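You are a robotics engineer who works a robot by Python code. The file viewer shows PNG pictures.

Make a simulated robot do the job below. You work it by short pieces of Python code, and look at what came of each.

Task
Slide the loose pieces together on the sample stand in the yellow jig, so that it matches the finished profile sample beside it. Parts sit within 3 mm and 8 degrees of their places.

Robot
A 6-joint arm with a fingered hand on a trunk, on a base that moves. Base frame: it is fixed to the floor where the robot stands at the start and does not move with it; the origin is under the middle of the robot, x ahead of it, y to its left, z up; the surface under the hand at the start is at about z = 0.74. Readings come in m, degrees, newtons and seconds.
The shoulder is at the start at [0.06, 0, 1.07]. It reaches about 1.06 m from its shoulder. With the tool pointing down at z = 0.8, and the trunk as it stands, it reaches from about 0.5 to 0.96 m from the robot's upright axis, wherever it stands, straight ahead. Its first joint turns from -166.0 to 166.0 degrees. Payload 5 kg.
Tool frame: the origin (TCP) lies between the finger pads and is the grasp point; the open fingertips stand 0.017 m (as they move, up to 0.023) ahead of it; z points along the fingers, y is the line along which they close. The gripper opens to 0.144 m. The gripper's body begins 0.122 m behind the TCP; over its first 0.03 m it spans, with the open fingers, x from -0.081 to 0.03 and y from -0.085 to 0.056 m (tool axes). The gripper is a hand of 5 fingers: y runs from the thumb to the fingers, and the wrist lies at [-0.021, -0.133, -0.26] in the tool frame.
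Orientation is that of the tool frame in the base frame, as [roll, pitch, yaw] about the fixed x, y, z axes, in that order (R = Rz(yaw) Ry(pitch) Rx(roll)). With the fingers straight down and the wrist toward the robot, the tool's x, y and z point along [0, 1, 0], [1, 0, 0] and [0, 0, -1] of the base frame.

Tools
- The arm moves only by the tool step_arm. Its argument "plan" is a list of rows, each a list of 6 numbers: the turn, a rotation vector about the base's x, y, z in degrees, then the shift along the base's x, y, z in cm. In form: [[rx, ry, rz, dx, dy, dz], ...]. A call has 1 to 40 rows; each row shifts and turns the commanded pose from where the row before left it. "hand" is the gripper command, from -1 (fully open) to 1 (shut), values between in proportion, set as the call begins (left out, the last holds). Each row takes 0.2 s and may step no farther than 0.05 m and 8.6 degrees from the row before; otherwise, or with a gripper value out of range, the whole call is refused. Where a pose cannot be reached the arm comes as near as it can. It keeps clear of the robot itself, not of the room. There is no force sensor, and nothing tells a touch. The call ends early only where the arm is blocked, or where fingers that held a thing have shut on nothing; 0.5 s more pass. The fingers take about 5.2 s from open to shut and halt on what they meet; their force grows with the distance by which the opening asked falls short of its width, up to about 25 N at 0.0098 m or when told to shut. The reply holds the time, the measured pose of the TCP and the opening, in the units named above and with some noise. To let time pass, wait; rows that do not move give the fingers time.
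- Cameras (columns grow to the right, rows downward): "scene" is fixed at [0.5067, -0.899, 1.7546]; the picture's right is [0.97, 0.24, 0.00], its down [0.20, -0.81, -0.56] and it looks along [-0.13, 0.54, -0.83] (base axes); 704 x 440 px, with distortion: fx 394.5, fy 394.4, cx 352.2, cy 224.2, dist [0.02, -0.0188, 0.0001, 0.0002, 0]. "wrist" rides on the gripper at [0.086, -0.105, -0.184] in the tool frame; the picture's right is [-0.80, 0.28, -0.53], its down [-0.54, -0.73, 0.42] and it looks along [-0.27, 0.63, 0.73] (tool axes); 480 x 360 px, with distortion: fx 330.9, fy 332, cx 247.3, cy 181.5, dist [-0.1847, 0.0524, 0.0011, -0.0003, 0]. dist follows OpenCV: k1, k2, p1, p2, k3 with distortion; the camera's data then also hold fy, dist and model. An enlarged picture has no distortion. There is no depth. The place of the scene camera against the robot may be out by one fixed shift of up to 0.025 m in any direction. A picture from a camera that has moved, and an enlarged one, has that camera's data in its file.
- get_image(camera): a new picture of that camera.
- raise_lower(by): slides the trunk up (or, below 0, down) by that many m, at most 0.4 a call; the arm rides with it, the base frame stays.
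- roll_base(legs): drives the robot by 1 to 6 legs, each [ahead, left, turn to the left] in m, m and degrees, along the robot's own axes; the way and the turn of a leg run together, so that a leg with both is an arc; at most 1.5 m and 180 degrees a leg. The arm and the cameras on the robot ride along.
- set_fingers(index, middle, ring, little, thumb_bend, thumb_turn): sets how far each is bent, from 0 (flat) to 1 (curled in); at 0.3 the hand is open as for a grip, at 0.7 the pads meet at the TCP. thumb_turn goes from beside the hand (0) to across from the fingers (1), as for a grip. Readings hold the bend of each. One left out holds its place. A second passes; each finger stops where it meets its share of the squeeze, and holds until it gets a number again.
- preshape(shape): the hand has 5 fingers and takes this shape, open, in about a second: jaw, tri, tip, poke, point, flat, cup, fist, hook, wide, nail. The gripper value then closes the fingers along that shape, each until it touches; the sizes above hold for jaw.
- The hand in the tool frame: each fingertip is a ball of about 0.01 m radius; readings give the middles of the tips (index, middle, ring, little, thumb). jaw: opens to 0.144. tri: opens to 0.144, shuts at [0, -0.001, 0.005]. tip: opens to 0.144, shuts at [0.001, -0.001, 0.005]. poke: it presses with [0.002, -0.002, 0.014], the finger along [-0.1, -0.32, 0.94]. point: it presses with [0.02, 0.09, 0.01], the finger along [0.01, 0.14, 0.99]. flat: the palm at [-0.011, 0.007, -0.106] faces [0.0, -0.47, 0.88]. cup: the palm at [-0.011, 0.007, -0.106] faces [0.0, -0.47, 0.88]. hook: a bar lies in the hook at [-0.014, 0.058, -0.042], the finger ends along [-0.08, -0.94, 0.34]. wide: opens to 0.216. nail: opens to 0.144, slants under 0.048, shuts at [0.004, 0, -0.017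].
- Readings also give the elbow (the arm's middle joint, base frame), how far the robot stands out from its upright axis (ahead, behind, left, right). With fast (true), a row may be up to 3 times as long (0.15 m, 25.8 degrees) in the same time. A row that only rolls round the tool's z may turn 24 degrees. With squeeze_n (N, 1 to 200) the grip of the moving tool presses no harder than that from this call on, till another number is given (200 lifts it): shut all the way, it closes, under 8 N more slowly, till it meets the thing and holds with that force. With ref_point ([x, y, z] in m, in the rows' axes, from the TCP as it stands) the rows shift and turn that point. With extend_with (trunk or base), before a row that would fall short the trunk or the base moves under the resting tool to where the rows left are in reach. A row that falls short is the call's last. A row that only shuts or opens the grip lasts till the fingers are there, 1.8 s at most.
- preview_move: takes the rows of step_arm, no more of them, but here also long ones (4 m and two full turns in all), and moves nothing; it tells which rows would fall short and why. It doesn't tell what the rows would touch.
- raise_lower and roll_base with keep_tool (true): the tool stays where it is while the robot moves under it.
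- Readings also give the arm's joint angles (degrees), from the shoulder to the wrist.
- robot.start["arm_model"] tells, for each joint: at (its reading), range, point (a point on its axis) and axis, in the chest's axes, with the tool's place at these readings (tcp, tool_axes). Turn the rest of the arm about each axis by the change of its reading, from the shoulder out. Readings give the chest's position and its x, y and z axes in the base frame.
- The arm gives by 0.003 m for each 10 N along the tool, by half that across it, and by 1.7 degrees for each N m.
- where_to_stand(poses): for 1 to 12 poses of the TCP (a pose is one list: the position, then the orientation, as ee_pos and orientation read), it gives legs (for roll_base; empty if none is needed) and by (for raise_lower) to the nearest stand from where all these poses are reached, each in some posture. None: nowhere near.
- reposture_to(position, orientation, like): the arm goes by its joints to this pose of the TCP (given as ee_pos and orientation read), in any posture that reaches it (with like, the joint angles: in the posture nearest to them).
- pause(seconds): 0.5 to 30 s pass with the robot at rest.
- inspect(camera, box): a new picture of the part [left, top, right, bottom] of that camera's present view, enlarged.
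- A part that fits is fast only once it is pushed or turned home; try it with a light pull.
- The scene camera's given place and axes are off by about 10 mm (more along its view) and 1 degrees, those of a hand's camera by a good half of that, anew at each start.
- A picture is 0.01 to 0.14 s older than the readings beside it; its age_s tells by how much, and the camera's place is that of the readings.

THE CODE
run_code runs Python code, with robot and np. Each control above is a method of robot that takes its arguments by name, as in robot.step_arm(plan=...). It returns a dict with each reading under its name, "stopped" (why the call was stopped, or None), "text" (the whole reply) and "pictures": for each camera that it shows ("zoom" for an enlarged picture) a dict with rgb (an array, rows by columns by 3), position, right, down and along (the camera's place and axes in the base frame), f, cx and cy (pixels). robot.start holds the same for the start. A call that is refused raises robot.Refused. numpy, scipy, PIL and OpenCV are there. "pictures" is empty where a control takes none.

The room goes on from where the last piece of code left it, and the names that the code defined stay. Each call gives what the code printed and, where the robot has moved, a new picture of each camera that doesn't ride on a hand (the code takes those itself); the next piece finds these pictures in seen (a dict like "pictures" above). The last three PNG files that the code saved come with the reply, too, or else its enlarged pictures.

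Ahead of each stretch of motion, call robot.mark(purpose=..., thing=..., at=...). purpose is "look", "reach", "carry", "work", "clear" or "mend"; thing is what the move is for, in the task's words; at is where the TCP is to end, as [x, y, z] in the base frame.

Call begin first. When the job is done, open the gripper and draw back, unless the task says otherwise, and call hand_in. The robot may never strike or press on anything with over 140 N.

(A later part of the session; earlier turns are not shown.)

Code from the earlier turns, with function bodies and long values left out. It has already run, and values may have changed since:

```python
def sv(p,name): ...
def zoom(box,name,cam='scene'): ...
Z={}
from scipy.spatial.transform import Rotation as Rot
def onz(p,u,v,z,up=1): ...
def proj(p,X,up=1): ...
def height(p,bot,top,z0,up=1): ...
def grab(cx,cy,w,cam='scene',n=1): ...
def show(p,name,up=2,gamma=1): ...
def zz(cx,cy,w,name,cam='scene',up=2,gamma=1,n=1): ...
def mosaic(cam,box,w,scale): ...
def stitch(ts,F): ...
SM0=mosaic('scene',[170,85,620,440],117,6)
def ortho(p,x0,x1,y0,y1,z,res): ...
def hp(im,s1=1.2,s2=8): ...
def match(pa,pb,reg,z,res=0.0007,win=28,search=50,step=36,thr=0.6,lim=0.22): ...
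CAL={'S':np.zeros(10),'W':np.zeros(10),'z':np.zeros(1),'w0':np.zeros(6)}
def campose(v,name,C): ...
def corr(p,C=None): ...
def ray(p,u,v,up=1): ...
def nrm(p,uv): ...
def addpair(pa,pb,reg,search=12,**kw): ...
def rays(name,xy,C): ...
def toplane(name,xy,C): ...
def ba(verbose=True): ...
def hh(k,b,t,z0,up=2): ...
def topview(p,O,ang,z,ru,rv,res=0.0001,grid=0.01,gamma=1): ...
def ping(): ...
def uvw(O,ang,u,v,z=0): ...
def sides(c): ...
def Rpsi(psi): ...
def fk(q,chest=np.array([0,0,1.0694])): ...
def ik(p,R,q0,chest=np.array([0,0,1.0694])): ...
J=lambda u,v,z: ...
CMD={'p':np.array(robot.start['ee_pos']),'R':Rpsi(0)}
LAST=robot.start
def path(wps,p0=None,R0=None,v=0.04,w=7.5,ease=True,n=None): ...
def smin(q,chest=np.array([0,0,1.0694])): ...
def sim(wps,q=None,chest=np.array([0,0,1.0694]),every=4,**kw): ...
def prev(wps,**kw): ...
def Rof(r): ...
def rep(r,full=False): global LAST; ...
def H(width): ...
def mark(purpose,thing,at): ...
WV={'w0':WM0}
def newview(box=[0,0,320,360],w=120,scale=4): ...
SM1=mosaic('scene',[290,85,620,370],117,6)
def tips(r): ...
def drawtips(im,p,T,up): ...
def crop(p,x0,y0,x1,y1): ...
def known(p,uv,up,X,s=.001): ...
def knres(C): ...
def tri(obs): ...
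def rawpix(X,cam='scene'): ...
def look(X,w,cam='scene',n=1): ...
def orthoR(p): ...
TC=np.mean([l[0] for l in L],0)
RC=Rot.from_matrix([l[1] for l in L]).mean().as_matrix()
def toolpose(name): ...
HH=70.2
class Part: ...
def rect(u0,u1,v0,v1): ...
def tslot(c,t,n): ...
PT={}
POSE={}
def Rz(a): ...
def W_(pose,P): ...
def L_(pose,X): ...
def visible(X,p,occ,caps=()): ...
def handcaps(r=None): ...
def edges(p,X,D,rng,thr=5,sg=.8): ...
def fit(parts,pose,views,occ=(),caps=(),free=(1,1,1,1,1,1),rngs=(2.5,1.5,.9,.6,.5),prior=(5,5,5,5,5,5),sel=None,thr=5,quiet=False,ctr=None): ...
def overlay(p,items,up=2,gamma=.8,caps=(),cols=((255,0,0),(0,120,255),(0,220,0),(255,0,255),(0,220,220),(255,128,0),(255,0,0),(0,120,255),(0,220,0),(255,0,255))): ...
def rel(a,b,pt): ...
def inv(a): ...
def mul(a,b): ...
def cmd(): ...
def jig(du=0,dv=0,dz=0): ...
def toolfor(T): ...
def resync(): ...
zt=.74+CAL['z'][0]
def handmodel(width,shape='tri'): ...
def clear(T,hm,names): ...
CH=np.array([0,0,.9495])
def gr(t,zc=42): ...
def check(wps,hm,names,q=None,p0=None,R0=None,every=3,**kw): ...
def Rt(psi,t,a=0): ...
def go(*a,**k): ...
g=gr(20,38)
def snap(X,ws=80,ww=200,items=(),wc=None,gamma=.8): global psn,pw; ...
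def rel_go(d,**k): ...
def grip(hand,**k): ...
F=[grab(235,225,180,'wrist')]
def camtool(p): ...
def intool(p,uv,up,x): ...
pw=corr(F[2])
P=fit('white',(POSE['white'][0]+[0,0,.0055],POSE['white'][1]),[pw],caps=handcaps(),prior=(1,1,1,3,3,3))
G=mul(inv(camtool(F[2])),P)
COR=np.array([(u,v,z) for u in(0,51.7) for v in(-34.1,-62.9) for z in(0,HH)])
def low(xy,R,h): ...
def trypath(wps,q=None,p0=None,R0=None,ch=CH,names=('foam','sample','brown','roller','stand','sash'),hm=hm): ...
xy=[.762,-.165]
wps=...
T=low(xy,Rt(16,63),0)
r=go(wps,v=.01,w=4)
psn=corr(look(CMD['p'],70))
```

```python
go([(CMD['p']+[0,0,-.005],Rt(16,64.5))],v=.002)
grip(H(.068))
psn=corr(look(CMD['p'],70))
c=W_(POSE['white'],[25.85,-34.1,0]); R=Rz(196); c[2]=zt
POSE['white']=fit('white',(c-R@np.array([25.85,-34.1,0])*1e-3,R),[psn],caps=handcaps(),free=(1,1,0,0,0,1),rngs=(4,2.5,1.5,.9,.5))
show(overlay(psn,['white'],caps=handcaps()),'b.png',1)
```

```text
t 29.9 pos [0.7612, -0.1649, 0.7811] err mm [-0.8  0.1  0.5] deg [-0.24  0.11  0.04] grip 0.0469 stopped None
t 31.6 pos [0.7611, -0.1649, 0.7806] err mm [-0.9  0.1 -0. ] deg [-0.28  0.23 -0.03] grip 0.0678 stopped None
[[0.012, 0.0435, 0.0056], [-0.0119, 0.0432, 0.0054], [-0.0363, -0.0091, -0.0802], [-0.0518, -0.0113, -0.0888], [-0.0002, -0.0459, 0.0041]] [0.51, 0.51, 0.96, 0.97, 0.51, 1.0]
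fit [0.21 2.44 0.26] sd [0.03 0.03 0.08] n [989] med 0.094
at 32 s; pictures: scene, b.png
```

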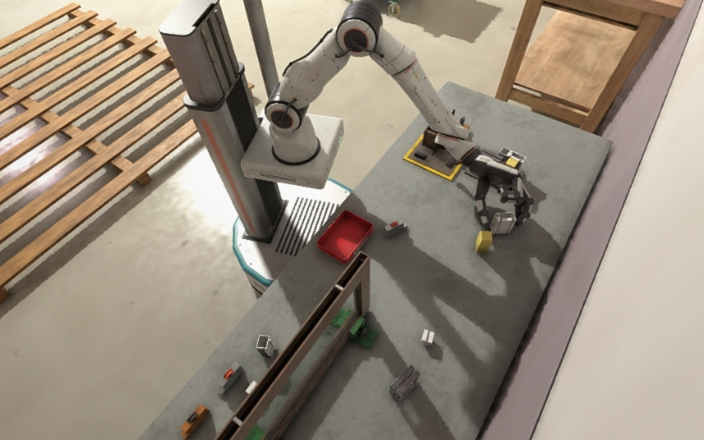

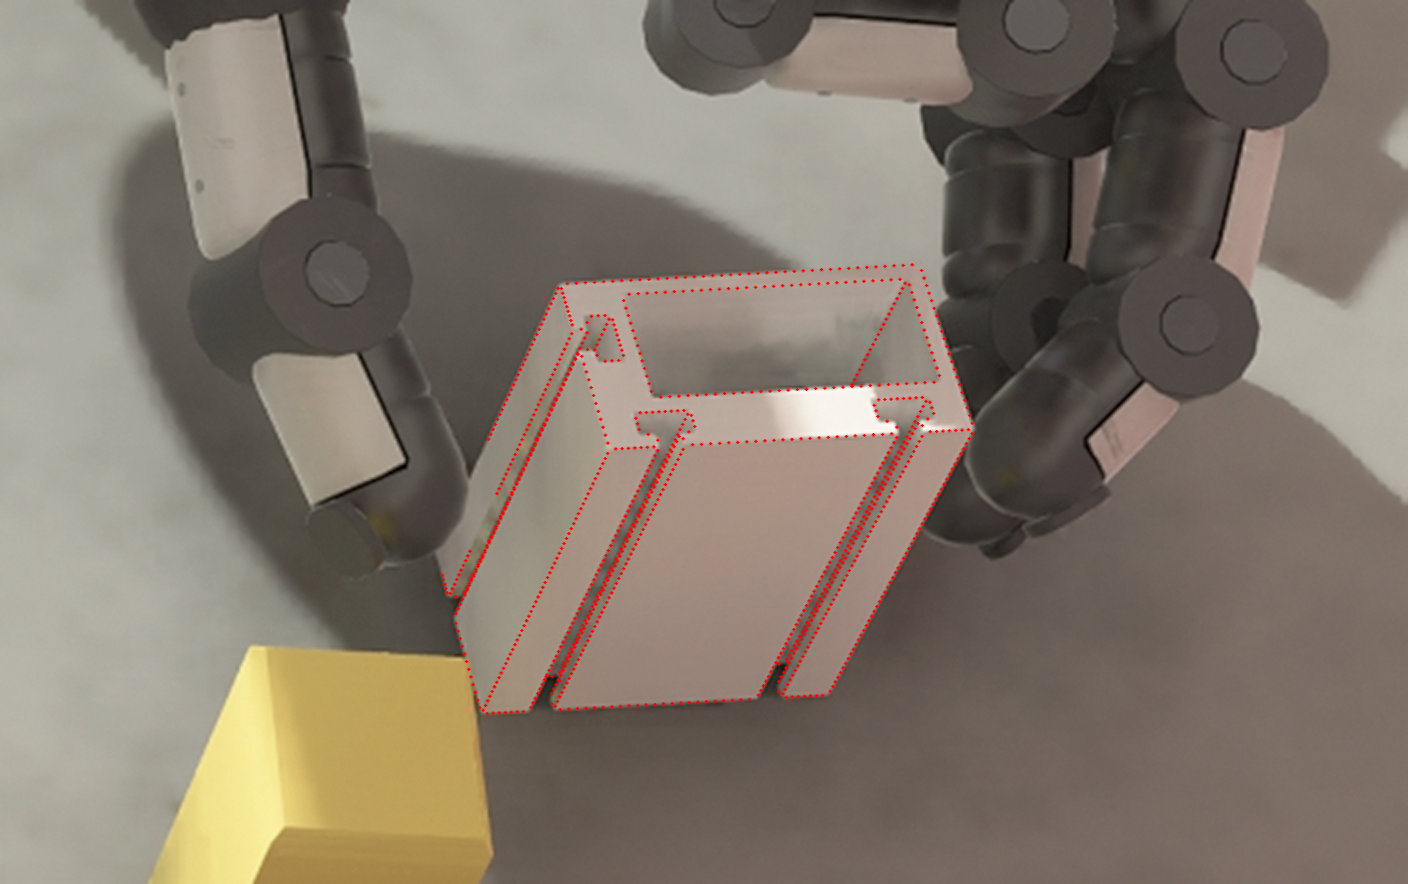

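```python
T=(np.array(LAST['ee_pos']),Rof(LAST))
def intool2(p,uv,x,up=2):
    o,d=ray(p,*uv,up); o=T[1].T@(o-T[0]); d=T[1].T@d; return ((o+d*(x-o[0])/d[0])*1e3).round(1)
print('thumb',intool2(psn,(400,497),0),intool2(psn,(337,272),-.013))
print('middle',intool2(psn,(1035,455),-.012),intool2(psn,(1189,324),-.0235),intool2(psn,(1253,50),-.025))
print('index',intool2(psn,(978,485),.012),intool2(psn,(1055,315),.0005))
print('ring pip',intool2(psn,(1036,20),-.05),intool2(psn,(745,0),-.047))
def handmodel(width,shape='tri'):
    out=[]
    def chain(pts,rad):
        for a,b in zip(pts,pts[1:]):
            for t in np.linspace(0,1,8): out.append((*(np.array(a)*(1-t)+np.array(b)*t),rad))
    y=width/2+.010
    def finger(x,a1,a2):
        a1,a2=np.radians([a1,a2]); t=np.array([x,y,.0056]); d=t+.026*np.array([0,np.sin(a1),-np.cos(a1)]); p=d+.037*np.array([0,np.sin(a2),-np.cos(a2)])
        chain([t,d],.0105); chain([d,p],.011); chain([p,[x,.04,-.115]],.012)
    k=(.068-width)/.068
    finger(.012 if shape=='tri' else 0,27+14*k,12+20*k)
    if shape=='tri': finger(-.012,52+10*k,18+24*k)
    for x,dz in((-.036,.008),(-.053,0))+(((-.014,.012),) if shape=='tip' else ()): chain([[x,-.011,-.091+dz],[x-.003,.0,-.066+dz],[x-.007,.035,-.064+dz],[x-.012,.035,-.12]],.012)
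    y+=.001
    chain([[0,-y,.004],[0,-y-.013,-.026]],.012); chain([[0,-y-.013,-.026],[0,-y*.4-.037,-.075]],.014); chain([[0,-.045,-.09],[0,-.04,-.14]],.025)
    chain([[-.055,-.05,-.17],[-.055,.025,-.13],[0,.025,-.13],[0,-.05,-.17]],.028); chain([[-.02,-.07,-.19],[-.02,-.133,-.26]],.045)
    chain([[.097,-.122,-.2],[.097,-.122,-.2]],.024)
    return np.array(out)
def grasp(c,psi,t=0,a=0):
    """tool pose in part frame: contact centre c (mm), psi against the part's u axis"""
    R=Rt(psi,t,a); return (np.array(c)*1e-3-R@[0,-.0005,.0048],R)
for t in(0,15,25):
  for a in(0,3,-3):
    g=grasp([25,-48.5,HH-17],90,t,a); print(t,a,'depth i,m,t',(HH-W_(g,[[12,22,5.6],[-12,22,5.6],[0,-23,4]])[:,2]*1e3).round(1),[clear(mul(jig(0,0,8),g),handmodel(w),['brown'])['brown'] for w in(.025,.033)])
```

```text
thumb [  0.  -44.3   6.3] [-13.  -54.6 -25.3]
middle [-12.   43.6   6.2] [-23.5  62.8 -10.1] [-25.   75.8 -49.3]
index [12.  44.9  7. ] [  0.5  54.1 -16. ]
ring pip [-50.   34.5 -50.4] [-47.   -4.9 -55.9]
0 0 depth i,m,t [17.8 17.8 16.2] [-5.9, -6.9]
0 3 depth i,m,t [19. 19. 15.] [-7.9, -9.3]
0 -3 depth i,m,t [16.6 16.6 17.4] [-3.6, -4.7]
15 0 depth i,m,t [20.9 14.7 16.2] [-3.7, -4.8]
15 3 depth i,m,t [22.  15.8 15.1] [-6.0, -7.0]
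15 -3 depth i,m,t [19.7 13.5 17.4] [-1.3, -2.4]
25 0 depth i,m,t [22.8 12.7 16.3] [-2.6, -3.6]
25 3 depth i,m,t [23.9 13.7 15.2] [-4.8, -5.8]
25 -3 depth i,m,t [21.7 11.6 17.3] [-0.3, -1.4]
at 32 s; pictures: none, as the robot has not moved
```

```python
for d in(18,22):
  for a in(0,-3):
    g=grasp([25.5,-48.5,HH-d],-90,0,a); print(d,a,[[clear(mul(jig(0,0,h),g),handmodel(w),['brown'])['brown'] for w in(.025,.033)] for h in(0,4)])
c=W_(POSE['white'],[25.85,-48.5,HH]); print(c)
p0=CMD['p']
for name,g,psis in(('i',grasp([25,-48.5,HH-18],90,25,-3),(-74,69)),('ii',grasp([25.5,-48.5,HH-20],-90),(106,-111))):
    Tp=mul(POSE['white'],g)
    wps=[(p0+[-.005,.016,.035],Rt(14,58)),([*c[:2],.845],Rt(0,35))]+([([*c[:2],.85],Rt(0,0))] if name=='ii' else [])+[(Tp[0]+[0,0,.045],Tp[1]),Tp]
    res=trypath(wps,names=('foam','sample','white','stand'),hm=handmodel(.066)); print(name,res)
    if res:
        Tq=mul(jig(0,0,25),g); mid=(np.array([.62,-.07,Tp[0][2]+.015]),Rz((psis[1]-psis[0])/2)@Tp[1])
        print(trypath([(Tp[0]+[0,0,.008],None),mid,Tq],res[0],*Tp,hm=handmodel(.025)))
```

```text
18 0 [[3.9, 0.9], [6.2, 2.6]]
18 -3 [[1.4, -1.3], [4.4, 0.8]]
22 0 [[1.3, -1.8], [3.9, 0.9]]
22 -3 [[-1.1, -4.4], [1.4, -1.3]]
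[ 0.7626 -0.1701  0.8098]
i (array([  0.,  65.,   0.,  34., -81., 110.,  32.]), np.float64(0.09), 16, {'foam': 32.9, 'white': 13.4})
(array([   6.,  -13.,    0.,  143.,   57.,   42., -148.]), np.float64(0.01), 86, {'brown': 11.6})
ii None
at 32 s; pictures: none, as the robot has not moved
```

```python
for name,g,psis in[('i',grasp([25,-48.5,HH-17],90,t,-3),(-74,69)) for t in(0,10,15)]+[('ii',grasp([25.5,-48.5,HH-20],-90,t),(106,-111)) for t in(0,-10,-20,-30)]:
    Tp=mul(POSE['white'],g)
    wps=[(p0+[-.005,.016,.035],Rt(14,58)),([*c[:2],.845],Rt(0,35))]+([([*c[:2],.85],Rt(0,0))] if name=='ii' else [])+[(Tp[0]+[0,0,.045],Tp[1]),Tp]
    res=trypath(wps,names=('foam','sample','white','stand'),hm=handmodel(.066)); print(name,res, ik(*Tp,[20,40,0,70,20,90,-160],CH) if res is None else '')
    if res:
        Tq=mul(jig(0,0,25),g); mid=(np.array([.62,-.07,Tp[0][2]+.015]),Rz((psis[1]-psis[0])/2)@Tp[1])
        print('   ',trypath([(Tp[0]+[0,0,.008],None),mid,Tq],res[0],*Tp,hm=handmodel(.025)))
```

```text
i (array([  3.,  40.,   0.,  76., -64.,  68.,  75.]), np.float64(0.19), 16, {'foam': 31.0, 'white': 13.5}) 
    (array([  10.,    3.,    0.,  125.,   32.,   66., -128.]), np.float64(0.09), 33, {'brown': 11.0})
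i (array([  2.,  48.,   0.,  63., -68.,  83.,  60.]), np.float64(0.19), 16, {'foam': 31.6, 'white': 13.9}) 
    (array([   9.,   -4.,    0.,  132.,   39.,   56., -133.]), np.float64(0.07), 38, {'brown': 12.5})
i (array([  1.,  53.,   0.,  55., -71.,  92.,  52.]), np.float64(0.19), 16, {'foam': 31.9, 'white': 13.7}) 
    (array([   8.,   -7.,    0.,  136.,   44.,   51., -137.]), np.float64(0.05), 46, {'brown': 13.2})
ii None (array([  21.5281,   75.0991,    0.    ,   11.7469,  -17.0149,  131.8546, -170.1535]), np.float64(0.18644375077180536))
ii None (array([  19.9339,   74.6839,    0.    ,   11.7479,  -20.676 ,  131.4179, -165.5387]), np.float64(0.3177630214411861))
ii None (array([  18.4641,   74.4353,    0.    ,   11.7472,  -24.198 ,  131.2387, -161.5766]), np.float64(0.4530432493239891))
ii None (array([  17.0965,   74.3166,    0.    ,   11.7486,  -27.628 ,  131.2804, -158.1627]), np.float64(0.5912742204509188))
at 32 s; pictures: none, as the robot has not moved
```

```python
g=grasp([25.2,-48.5,HH-16],90,5,-4); print((HH-W_(g,[[12,22,5.6],[-12,22,5.6],[0,-23,4]])[:,2]*1e3).round(1),[[clear(mul(jig(0,0,h),g),handmodel(w),['brown'])['brown'] for w in(.026,.033)] for h in(8,11)])
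Tp=mul(POSE['white'],g)
wps=[(p0+[-.005,.016,.035],Rt(14,58)),([*c[:2],.845],Rt(-4,35)),(Tp[0]+[0,0,.04],Tp[1])]
print(trypath(wps,names=('foam','sample','white','stand'),hm=handmodel(.066)))
mark('mend','white inner shell (grip anew from the top)',Tp[0])
go(wps,v=.015,w=6.5)
r=go([Tp],hand=H(.042),v=.005)
snap(CMD['p']-[0,0,.02],90,200,['white','foam']); print(r['fingertips'],r['bend'])
```

```text
[16.3 14.2 16.8] [[-1.1, -2.2], [1.6, 0.1]]
(array([  2.,  41.,   0.,  68., -67.,  79.,  64.]), np.float64(0.21), 16, {'white': 13.1})
t 35.9 pos [0.7642, -0.17, 0.8386] err mm [ 0.6 -0.1 -0. ] deg [0.01 0.32 0.03] grip 0.0679 stopped None
t 37.8 pos [0.7628, -0.1701, 0.7977] err mm [-0.8 -0.2 -0.9] deg [-0.08  0.29  0.24] grip 0.0438 stopped None
[[0.0128, 0.0308, 0.0056], [-0.0114, 0.0307, 0.0055], [-0.0353, -0.0102, -0.078], [-0.0511, -0.0117, -0.0868], [-0.0005, -0.0327, 0.0041]] [0.58, 0.58, 0.95, 0.96, 0.57, 1.0]
at 38 s; pictures: scene, a.png, b.png
```

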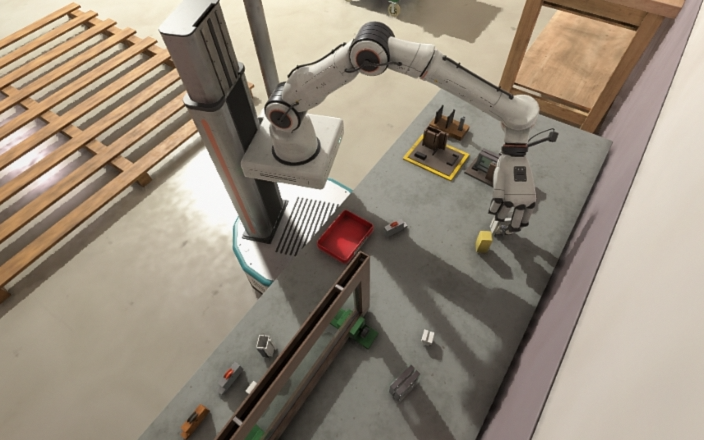

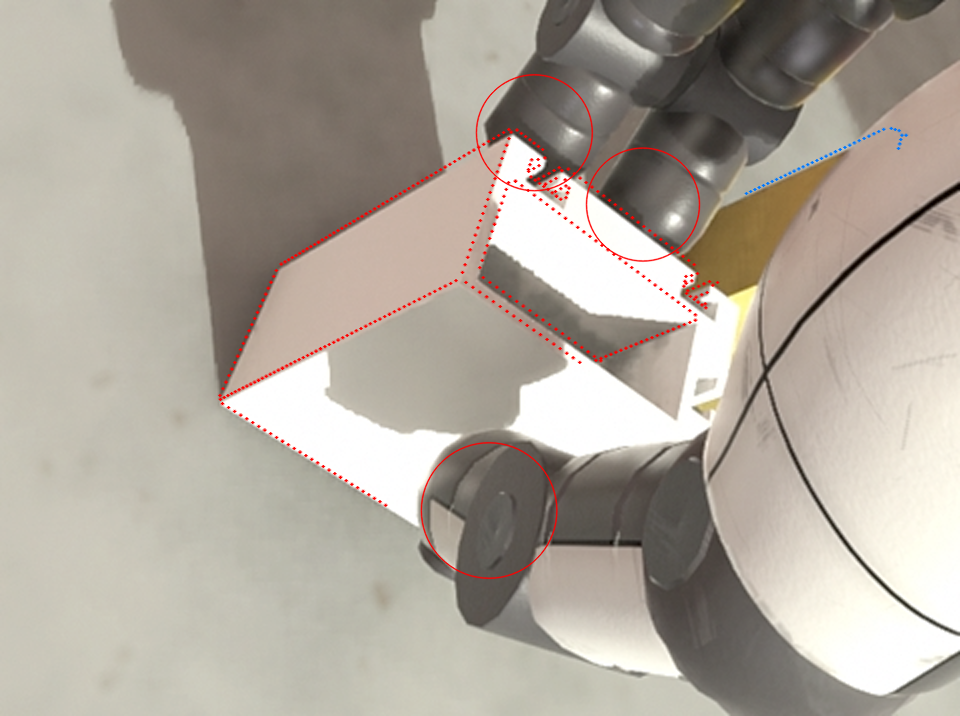

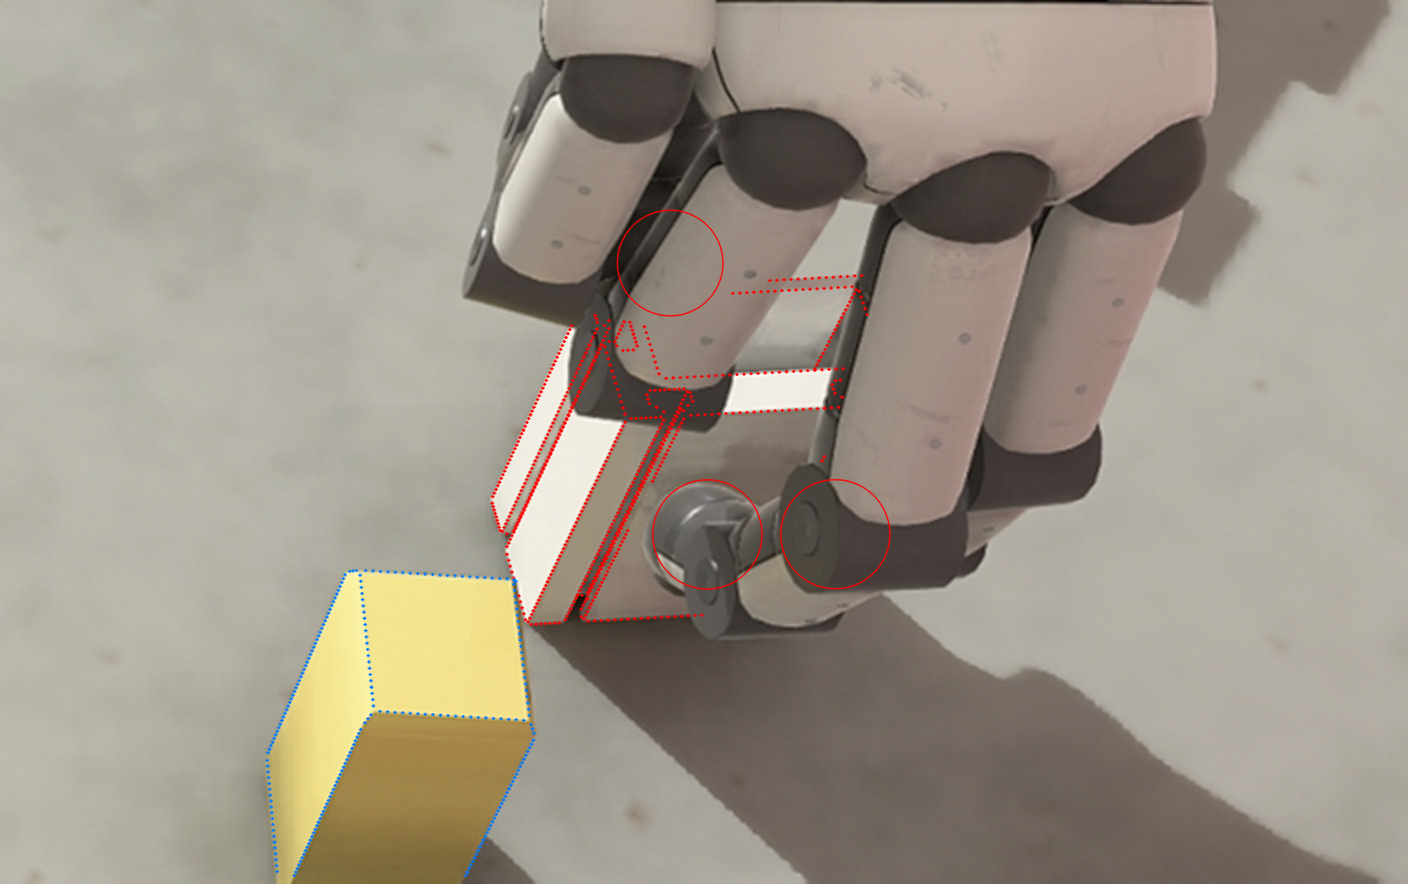

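```python
grip(1,squeeze_n=8)
F=[grab(235,225,180,'wrist')]
r=rel_go([0,0,5],v=.001); print(r['fingertips'],r['bend'])
F.append(grab(235,225,180,'wrist'))
show(np.hstack([f['rgb'] for f in F]),'a.png',2)
show(np.dstack([F[0]['rgb'][...,1],F[1]['rgb'][...,1],F[1]['rgb'][...,1]]),'b.png',2,.7)
```

```text
t 39.5 pos [0.7629, -0.1692, 0.7988] err mm [-0.7  0.7  0.2] deg [-0.08  0.29  0.24] grip 0.0238 stopped None
[[0.0123, 0.0198, 0.0065], [-0.0121, 0.0214, 0.0049], [-0.0346, -0.0102, -0.085], [-0.0505, -0.0106, -0.0939], [0.0005, -0.0257, 0.0036]] [0.64, 0.64, 0.98, 0.99, 0.62, 1.0]
t 41.1 pos [0.7627, -0.1701, 0.8025] err mm [-0.9 -0.2 -1.1] deg [-0.08  0.29  0.24] grip 0.0225 stopped None
[[0.0123, 0.0198, 0.0065], [-0.0123, 0.0207, 0.0054], [-0.0357, -0.0062, -0.0935], [-0.0519, -0.0074, -0.1001], [-0.0002, -0.0261, 0.0053]] [0.64, 0.64, 1.0, 1.0, 0.63, 1.0]
at 41 s; pictures: scene, a.png, b.png
```

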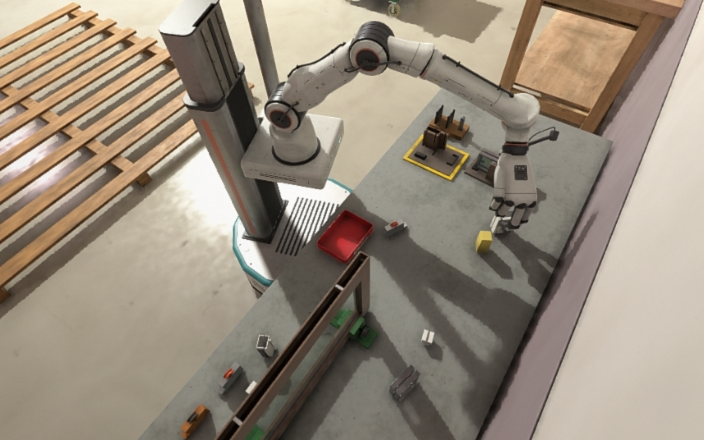

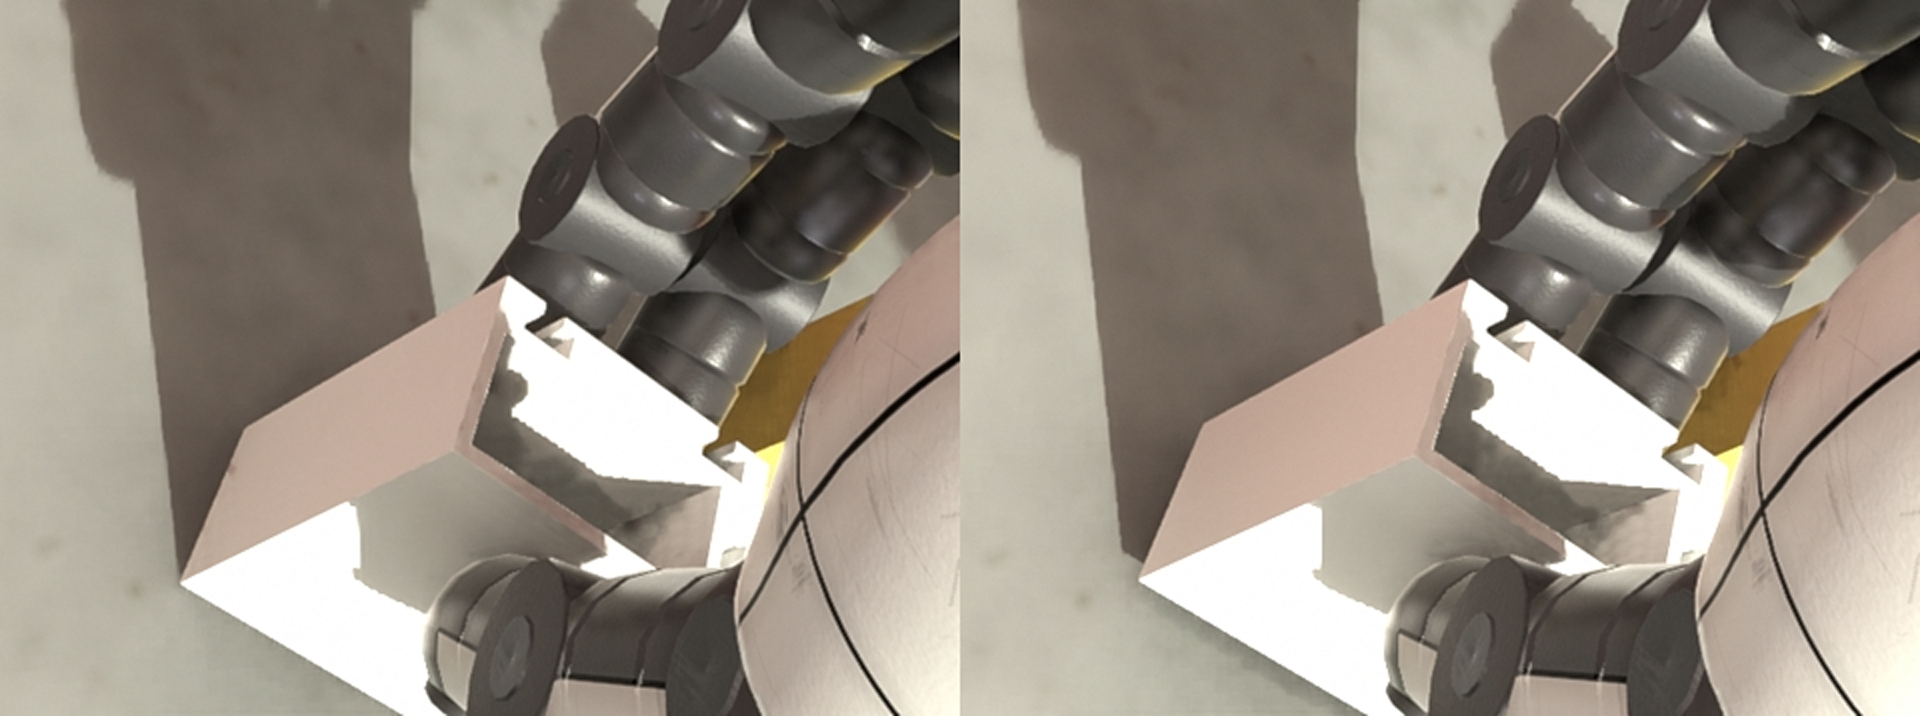

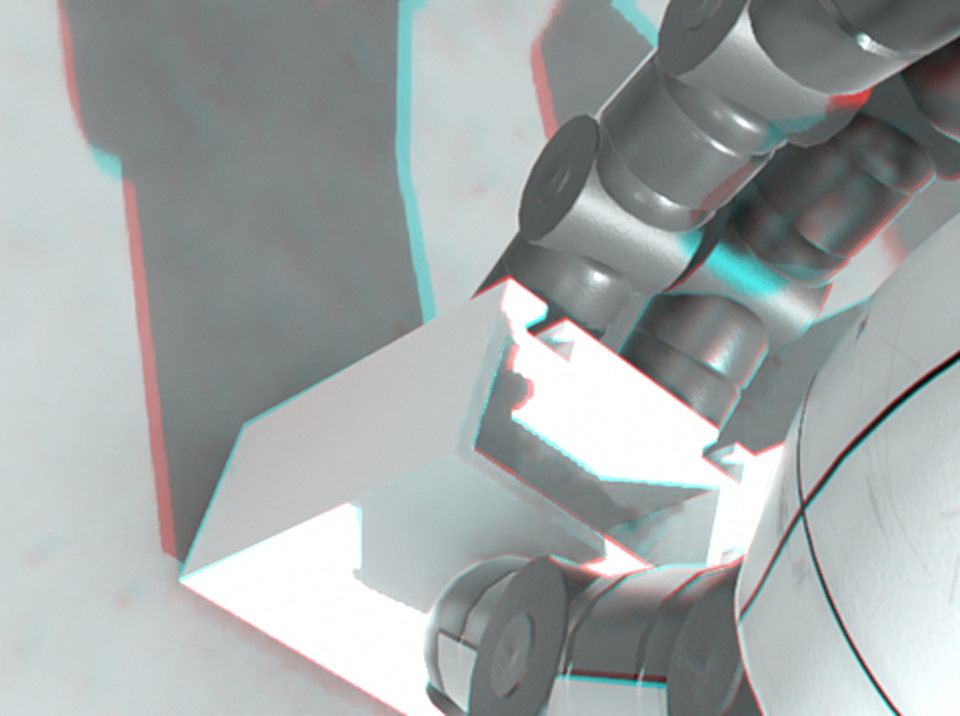

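```python
P=fit('white',(POSE['white'][0]+[0,0,.005],POSE['white'][1]),[corr(F[1])],caps=handcaps(),prior=(1,1,1,3,3,3))
G=mul(inv(camtool(F[1])),P); print(np.degrees(Rot.from_matrix(G[1]@g[1]).as_rotvec()),(inv(G)[0]-g[0])*1e3)
POSE['brown']=fit('brown',POSE['brown'],[corr(Z['jig'])],free=(1,1,0,0,0,1)); POSE['stand']=POSE['rackbox']=POSE['brown']
R0=CMD['R']; z=CMD['p'][2]+.006
t0=toolfor(jig(8,-62,12))
wps=[([.755,-.15,z],Rz(35)@R0),([.73,-.115,z],Rz(80)@R0),([.62,-.07,z],Rz(118)@R0),t0]
print(trypath(wps,hm=handmodel(.026)))
mark('carry','white inner shell (loose piece)',toolfor(jig(0,0,10))[0])
r=go(wps,v=.018,w=5.5)
F.append(grab(235,225,180,'wrist'))
show(np.hstack([f['rgb'] for f in F[1:]]),'a.png',2)
```

```text
fit [-0.05  0.42 -1.58 -0.71  2.31  1.72] sd [0.27 0.42 0.67 0.2  0.16 0.17] n [245] med 0.084
[ 0.5774  2.8091 -1.4747] [-0.3806  0.9943  0.0485]
fit [ 0.1  -0.64  0.05] sd [0.03 0.03 0.08] n [1091] med 0.112
(array([  20.,   -1.,    0.,  132.,   37.,   64., -143.]), np.float64(0.13), 28, {})
t 47.9 pos [0.4741, 0.0132, 0.8206] err mm [-0.9  0.6  1.4] deg [ 0.08 -0.15  0.23] grip 0.0227 stopped None
at 48 s; pictures: scene, a.png
```

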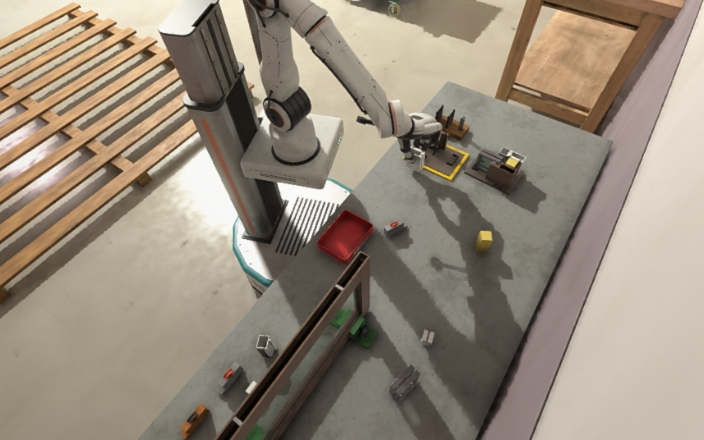

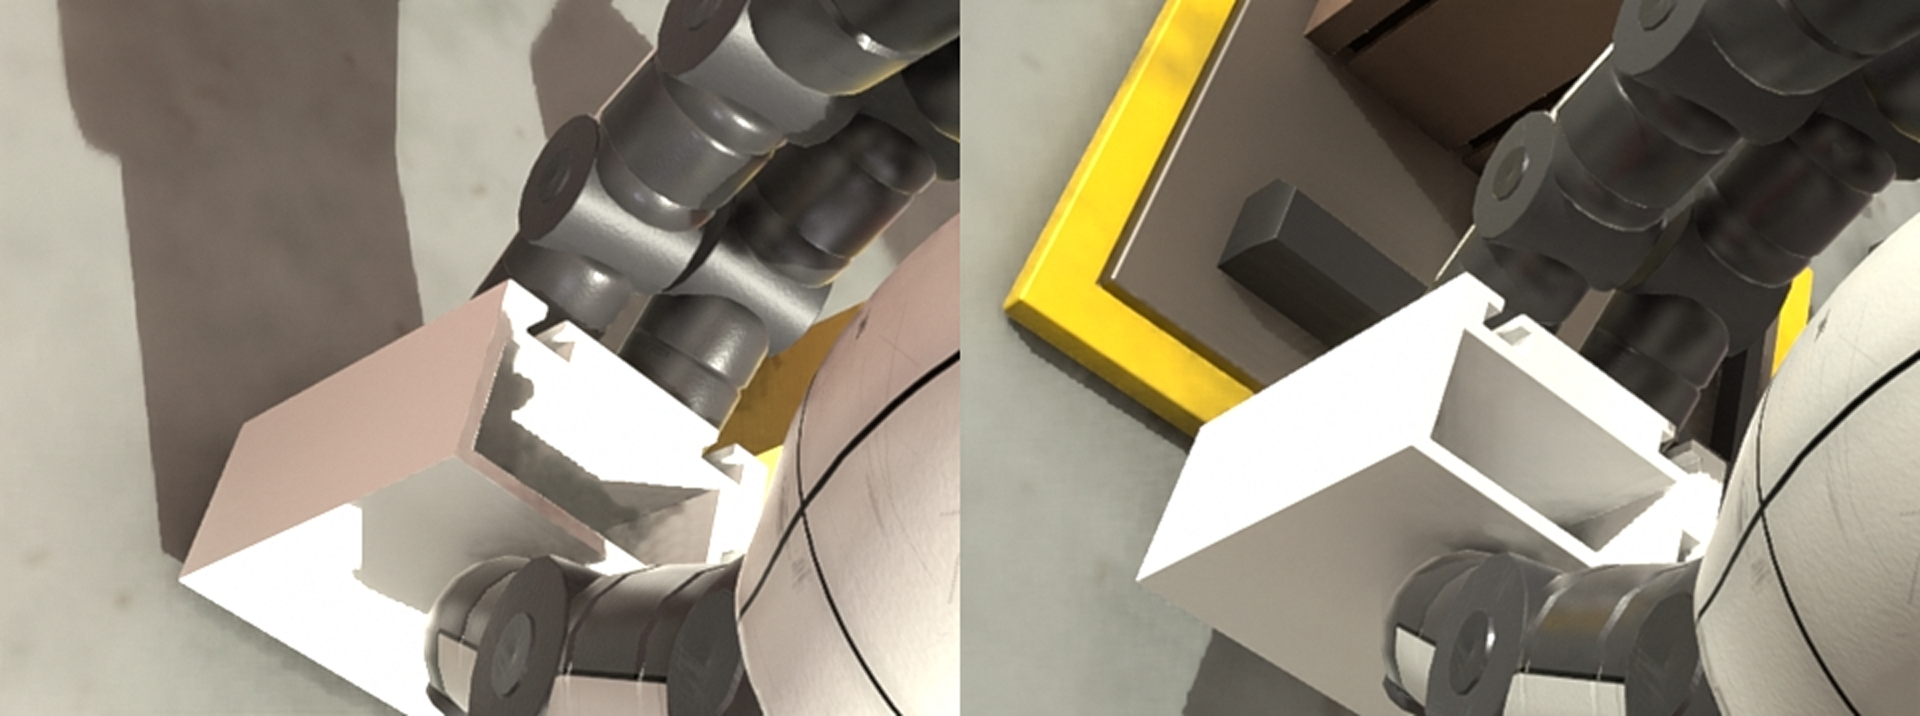

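```python
m=newview([0,0,320,360]); addpair(m,SM1,(0.25,0.9,-0.2,0.55),search=15,step=20); addpair(m,SM0,(0.25,0.9,-0.2,0.55),search=15,step=20); ba()
zt=.74+CAL['z'][0]
POSE['brown']=fit('brown',(np.r_[POSE['brown'][0][:2],zt+.0085],POSE['brown'][1]),[corr(Z['jig'])],free=(1,1,0,0,0,1)); POSE['stand']=POSE['rackbox']=POSE['brown']
def register(p,ref='brown',occ=(),sel=None):
    q=dict(p); k=ref.split()[0]; B=fit(ref,POSE[k],[p],occ,handcaps(),free=(1,1,1,0,0,0),prior=(.7,)*6,sel=sel); q['position']=p['position']-(B[0]-POSE[k][0]); q['shift']=POSE[k][0]-B[0]; return q
POSE['white']=mul(camtool(m),G)
pw=register(corr(m),'brown',['white']); psn=corr(look(W_(POSE['white'],[25,-48,35]),70))
POSE['white']=fit('white',POSE['white'],[pw,psn],caps=handcaps()); print(rel(POSE['white'],jig(),[23,-51.5,0]))
show(overlay(pw,['white','brown','stand'],1,caps=handcaps()),'a.png',1); show(overlay(psn,['white','brown','stand'],caps=handcaps()),'b.png',1)
```

```text
w5 S 69 offset mm [-0.0328 -0.11    0.    ]
w5 S 78 offset mm [-0.0671 -0.0545  0.    ]
S [12.15  2.57 -6.8  -0.1  -1.71  1.08 -0.41 -0.22 -1.2  -0.71] ('+-', array([1.5 , 1.97, 4.38, 0.16, 0.11, 0.07, 3.57, 0.91, 2.3 , 2.87]))
W [ -6.66  -0.1  -15.84  -0.17   0.43  -0.28  -1.81   0.51  -1.27   1.29] ('+-', array([0.78, 0.7 , 1.5 , 0.13, 0.14, 0.09, 2.97, 1.71, 2.81, 2.02]))
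z [-0.24] ('+-', array([0.64]))
w0 [-0.45  0.2  -0.26 -0.01 -0.02  0.02] 
w1 [-0.71 -0.23 -0.57  0.04 -0.04 -0.04] 
w2 [-0.66  0.42 -0.11  0.02  0.02  0.02] 
w3 [ 0.18 -0.44 -0.05 -0.02  0.02  0.  ] 
w4 [ 0.52  0.36  0.39  0.02 -0.04  0.04] 
w5 [-0.39  0.86  0.51 -0.06 -0.02 -0.06] 
{('w0', 'S'): 0.11, ('w1', 'S'): 0.11, ('w2', 'S'): 0.21, ('w3', 'S'): 0.17, ('w4', 'S'): 0.18, ('w5', 'S'): 0.14}
fit [ 0.2  -0.15 -0.02] sd [0.03 0.03 0.07] n [1094] med 0.114
fit [ 0.18  0.17 -0.41] sd [0.17 0.4  0.27] n [522] med 0.084
fit [-0.85  0.55 -0.44  0.25 -2.11 -0.76] sd [0.03 0.04 0.06 0.06 0.05 0.07] n [327, 446] med 0.07
(array([  7.45, -61.92,  11.03]), array([ 0.38, -2.32, -0.61]))
at 48 s; pictures: a.png, b.png
```

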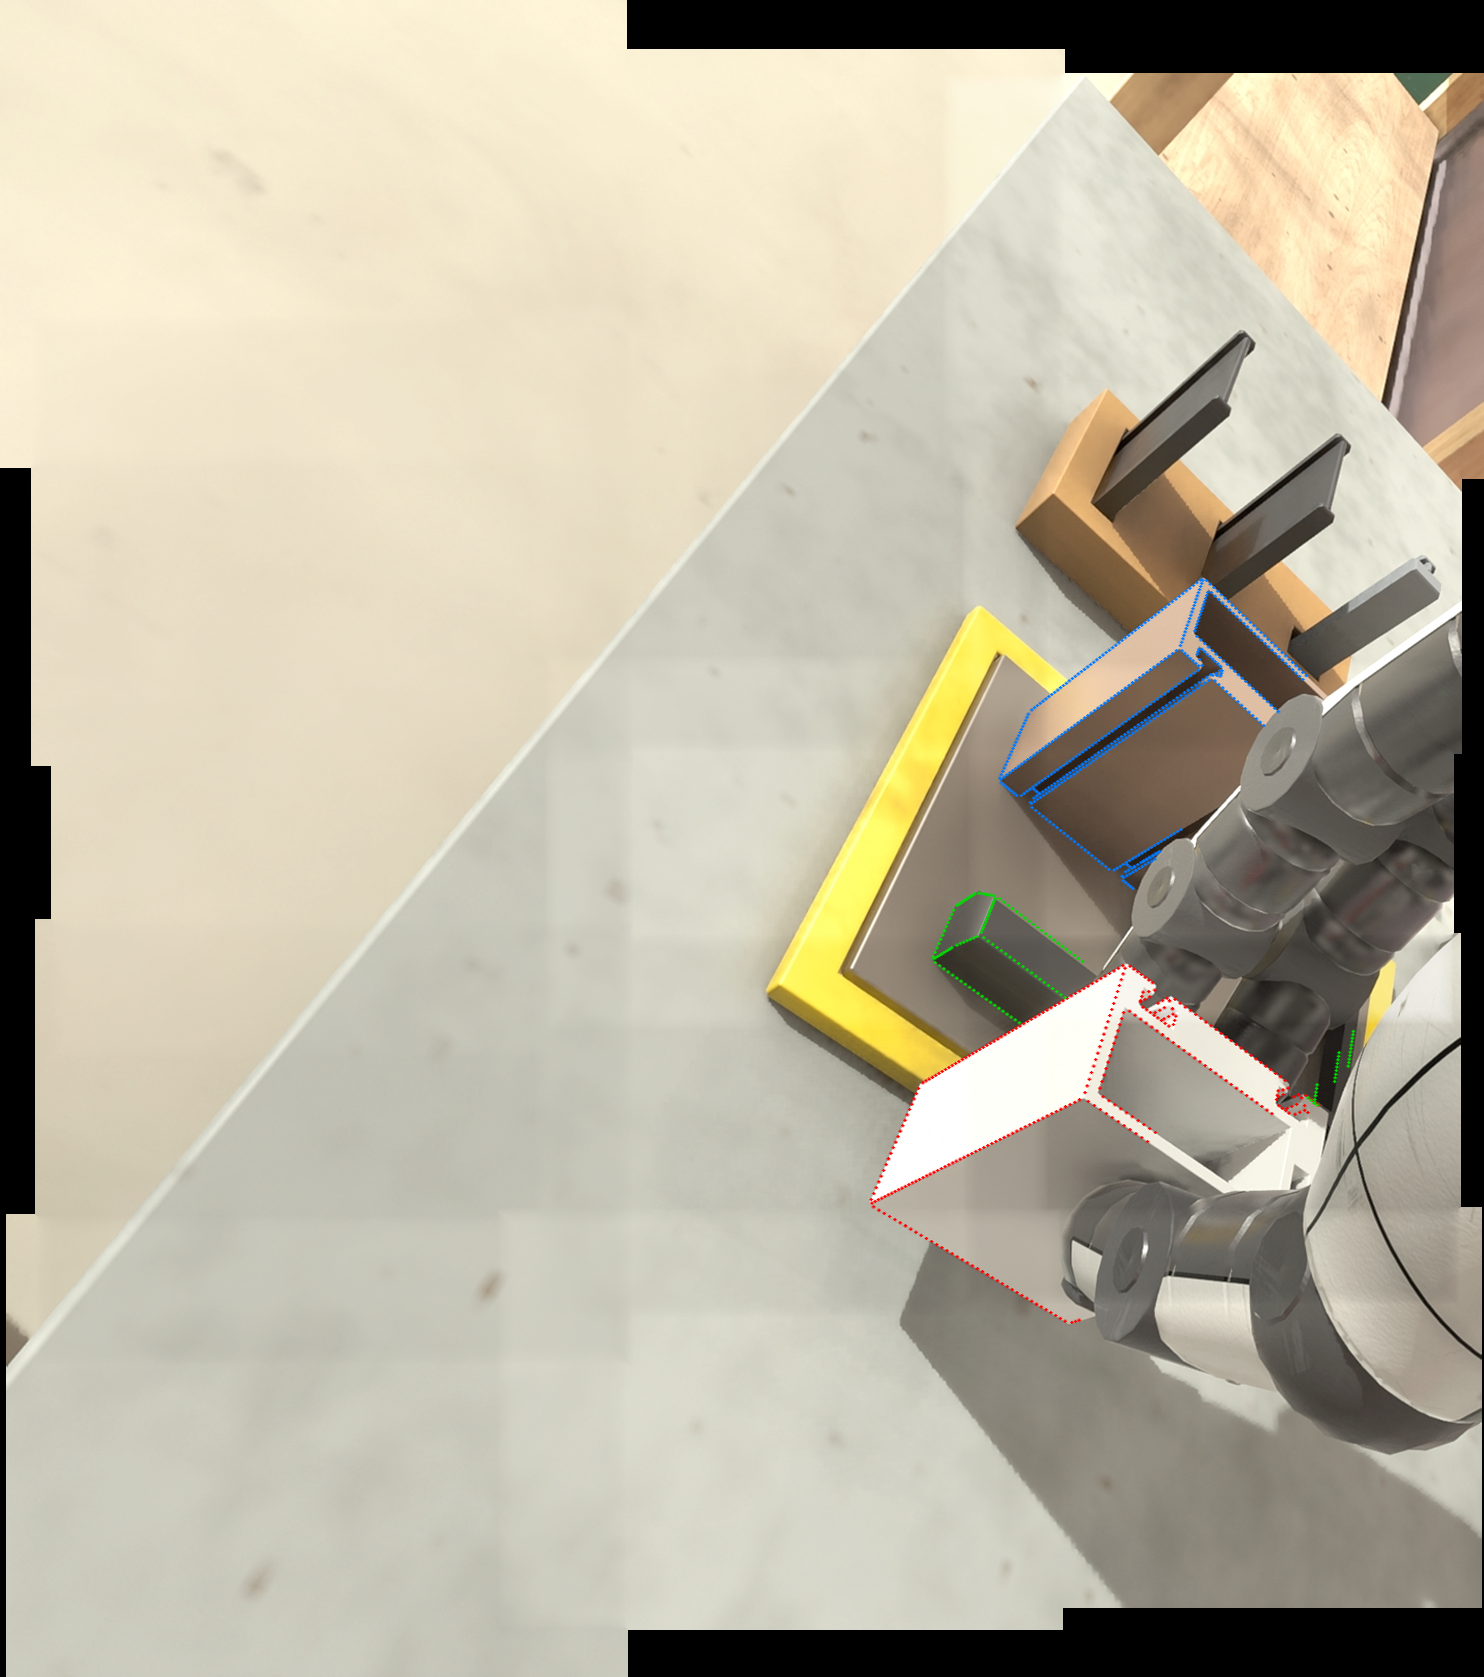

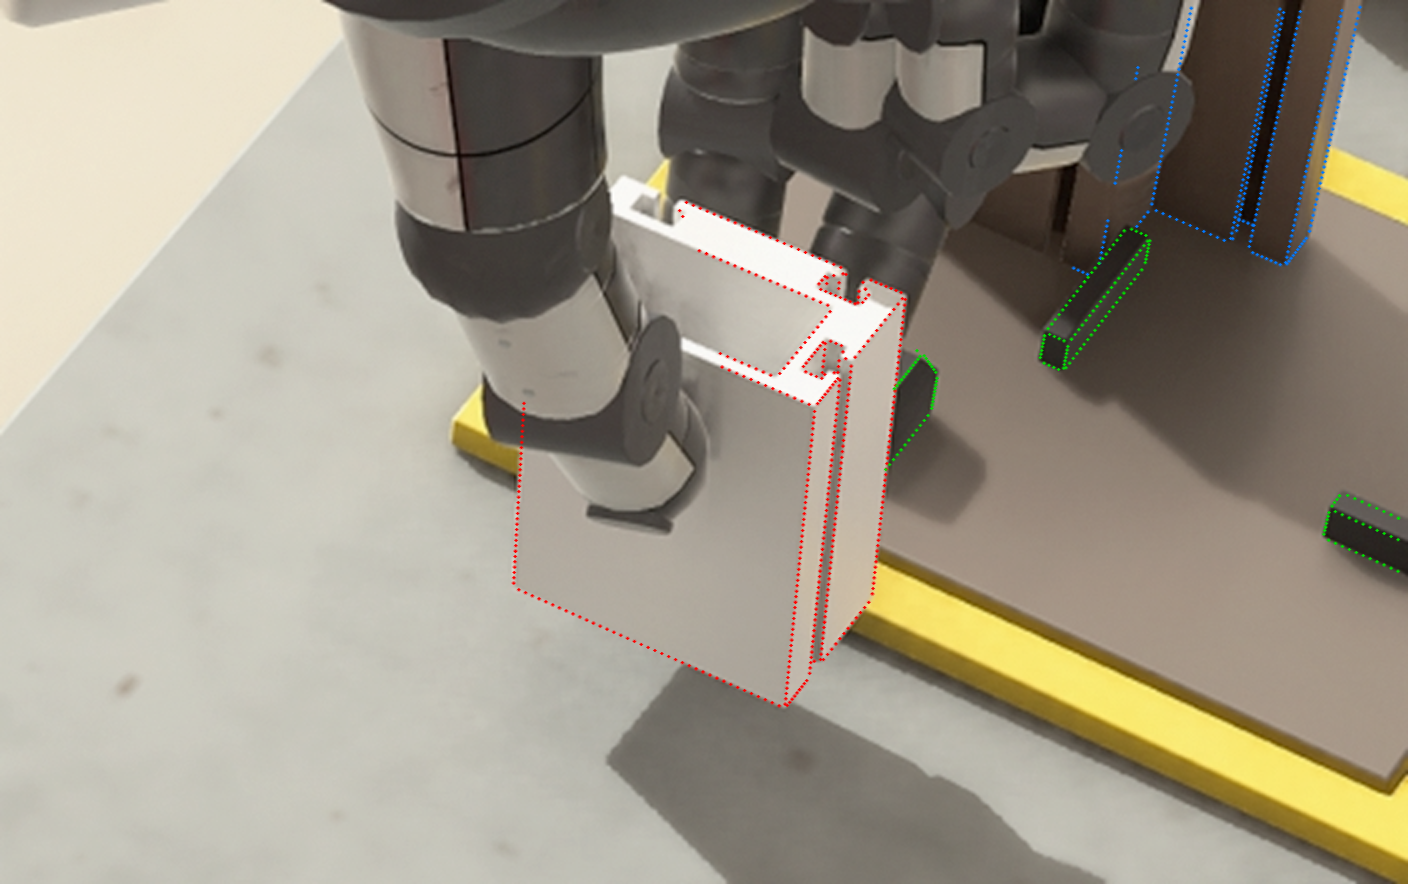

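```python
Z['w5rack']=grab(270,100,100,'wrist',n=3); Z['w5rack']['view']='w5'
G=mul(inv(cmd()),POSE['white'])
print([clear(toolfor(jig(0,0,h)),handmodel(.024),['brown']) for h in(8,10,12)])
r=go([toolfor(jig(4,-30,22)),toolfor(jig(0,0,21))],v=.012)
r=go([toolfor(jig(0,0,10))],v=.003)
def measure(k,ref='brown',occ=(),ws=70,box=(150,130,330,300),pt=(0,0,0),tgt=None,sel=None,scene=True,reg=True,X=None,**kw):
    global pw,psn,G
    m=mosaic('wrist',box,100,4.5); POSE[k]=mul(cmd(),G); kk=k.rstrip('12')
    psn=corr(look(W_(POSE[k],PT[kk].samples()[0].mean(0)) if X is None else X,ws,n=2)); pw=corr(m)
    if reg: pw=register(pw,ref,[k]+[o for o in occ if o not in ref])
    POSE[k]=fit(kk,POSE[k],[pw,psn] if scene else [pw],occ,handcaps(),sel=sel,**kw); G=mul(inv(cmd()),POSE[k])
    print(k,'vs place',rel(POSE[k],tgt or jig(),np.array(pt,float)))
    show(overlay(pw,[k,*occ],1.5,caps=handcaps(),gamma=.7),'a.png',1); show(overlay(psn,[k,*occ],caps=handcaps(),gamma=.7),'b.png',1)
measure('white',occ=['brown'],pt=(23,-51.5,0))
```

```text
[{'table': 58.5, 'brown': -0.5}, {'table': 60.5, 'brown': 1.3}, {'table': 62.5, 'brown': 3.0}]
t 49.7 pos [0.4934, 0.0714, 0.8287] err mm [ 0.9 -1.3 -0.3] deg [-0.2  -0.16 -0.16] grip 0.0227 stopped None
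t 50.9 pos [0.492, 0.0724, 0.8183] err mm [-0.5 -0.3  0.3] deg [-0.11 -0.2  -0.15] grip 0.0234 stopped None
fit [ 0.02  0.25 -1.31] sd [0.14 0.27 0.26] n [393] med 0.04
fit [ 1.52  0.21 -0.34 -0.38  1.12  0.48] sd [0.03 0.05 0.06 0.06 0.06 0.09] n [332, 427] med 0.072
white vs place (array([ 0.89, -0.09,  9.85]), array([-0.38,  1.12,  0.48]))
at 51 s; pictures: scene, a.png, b.png
```

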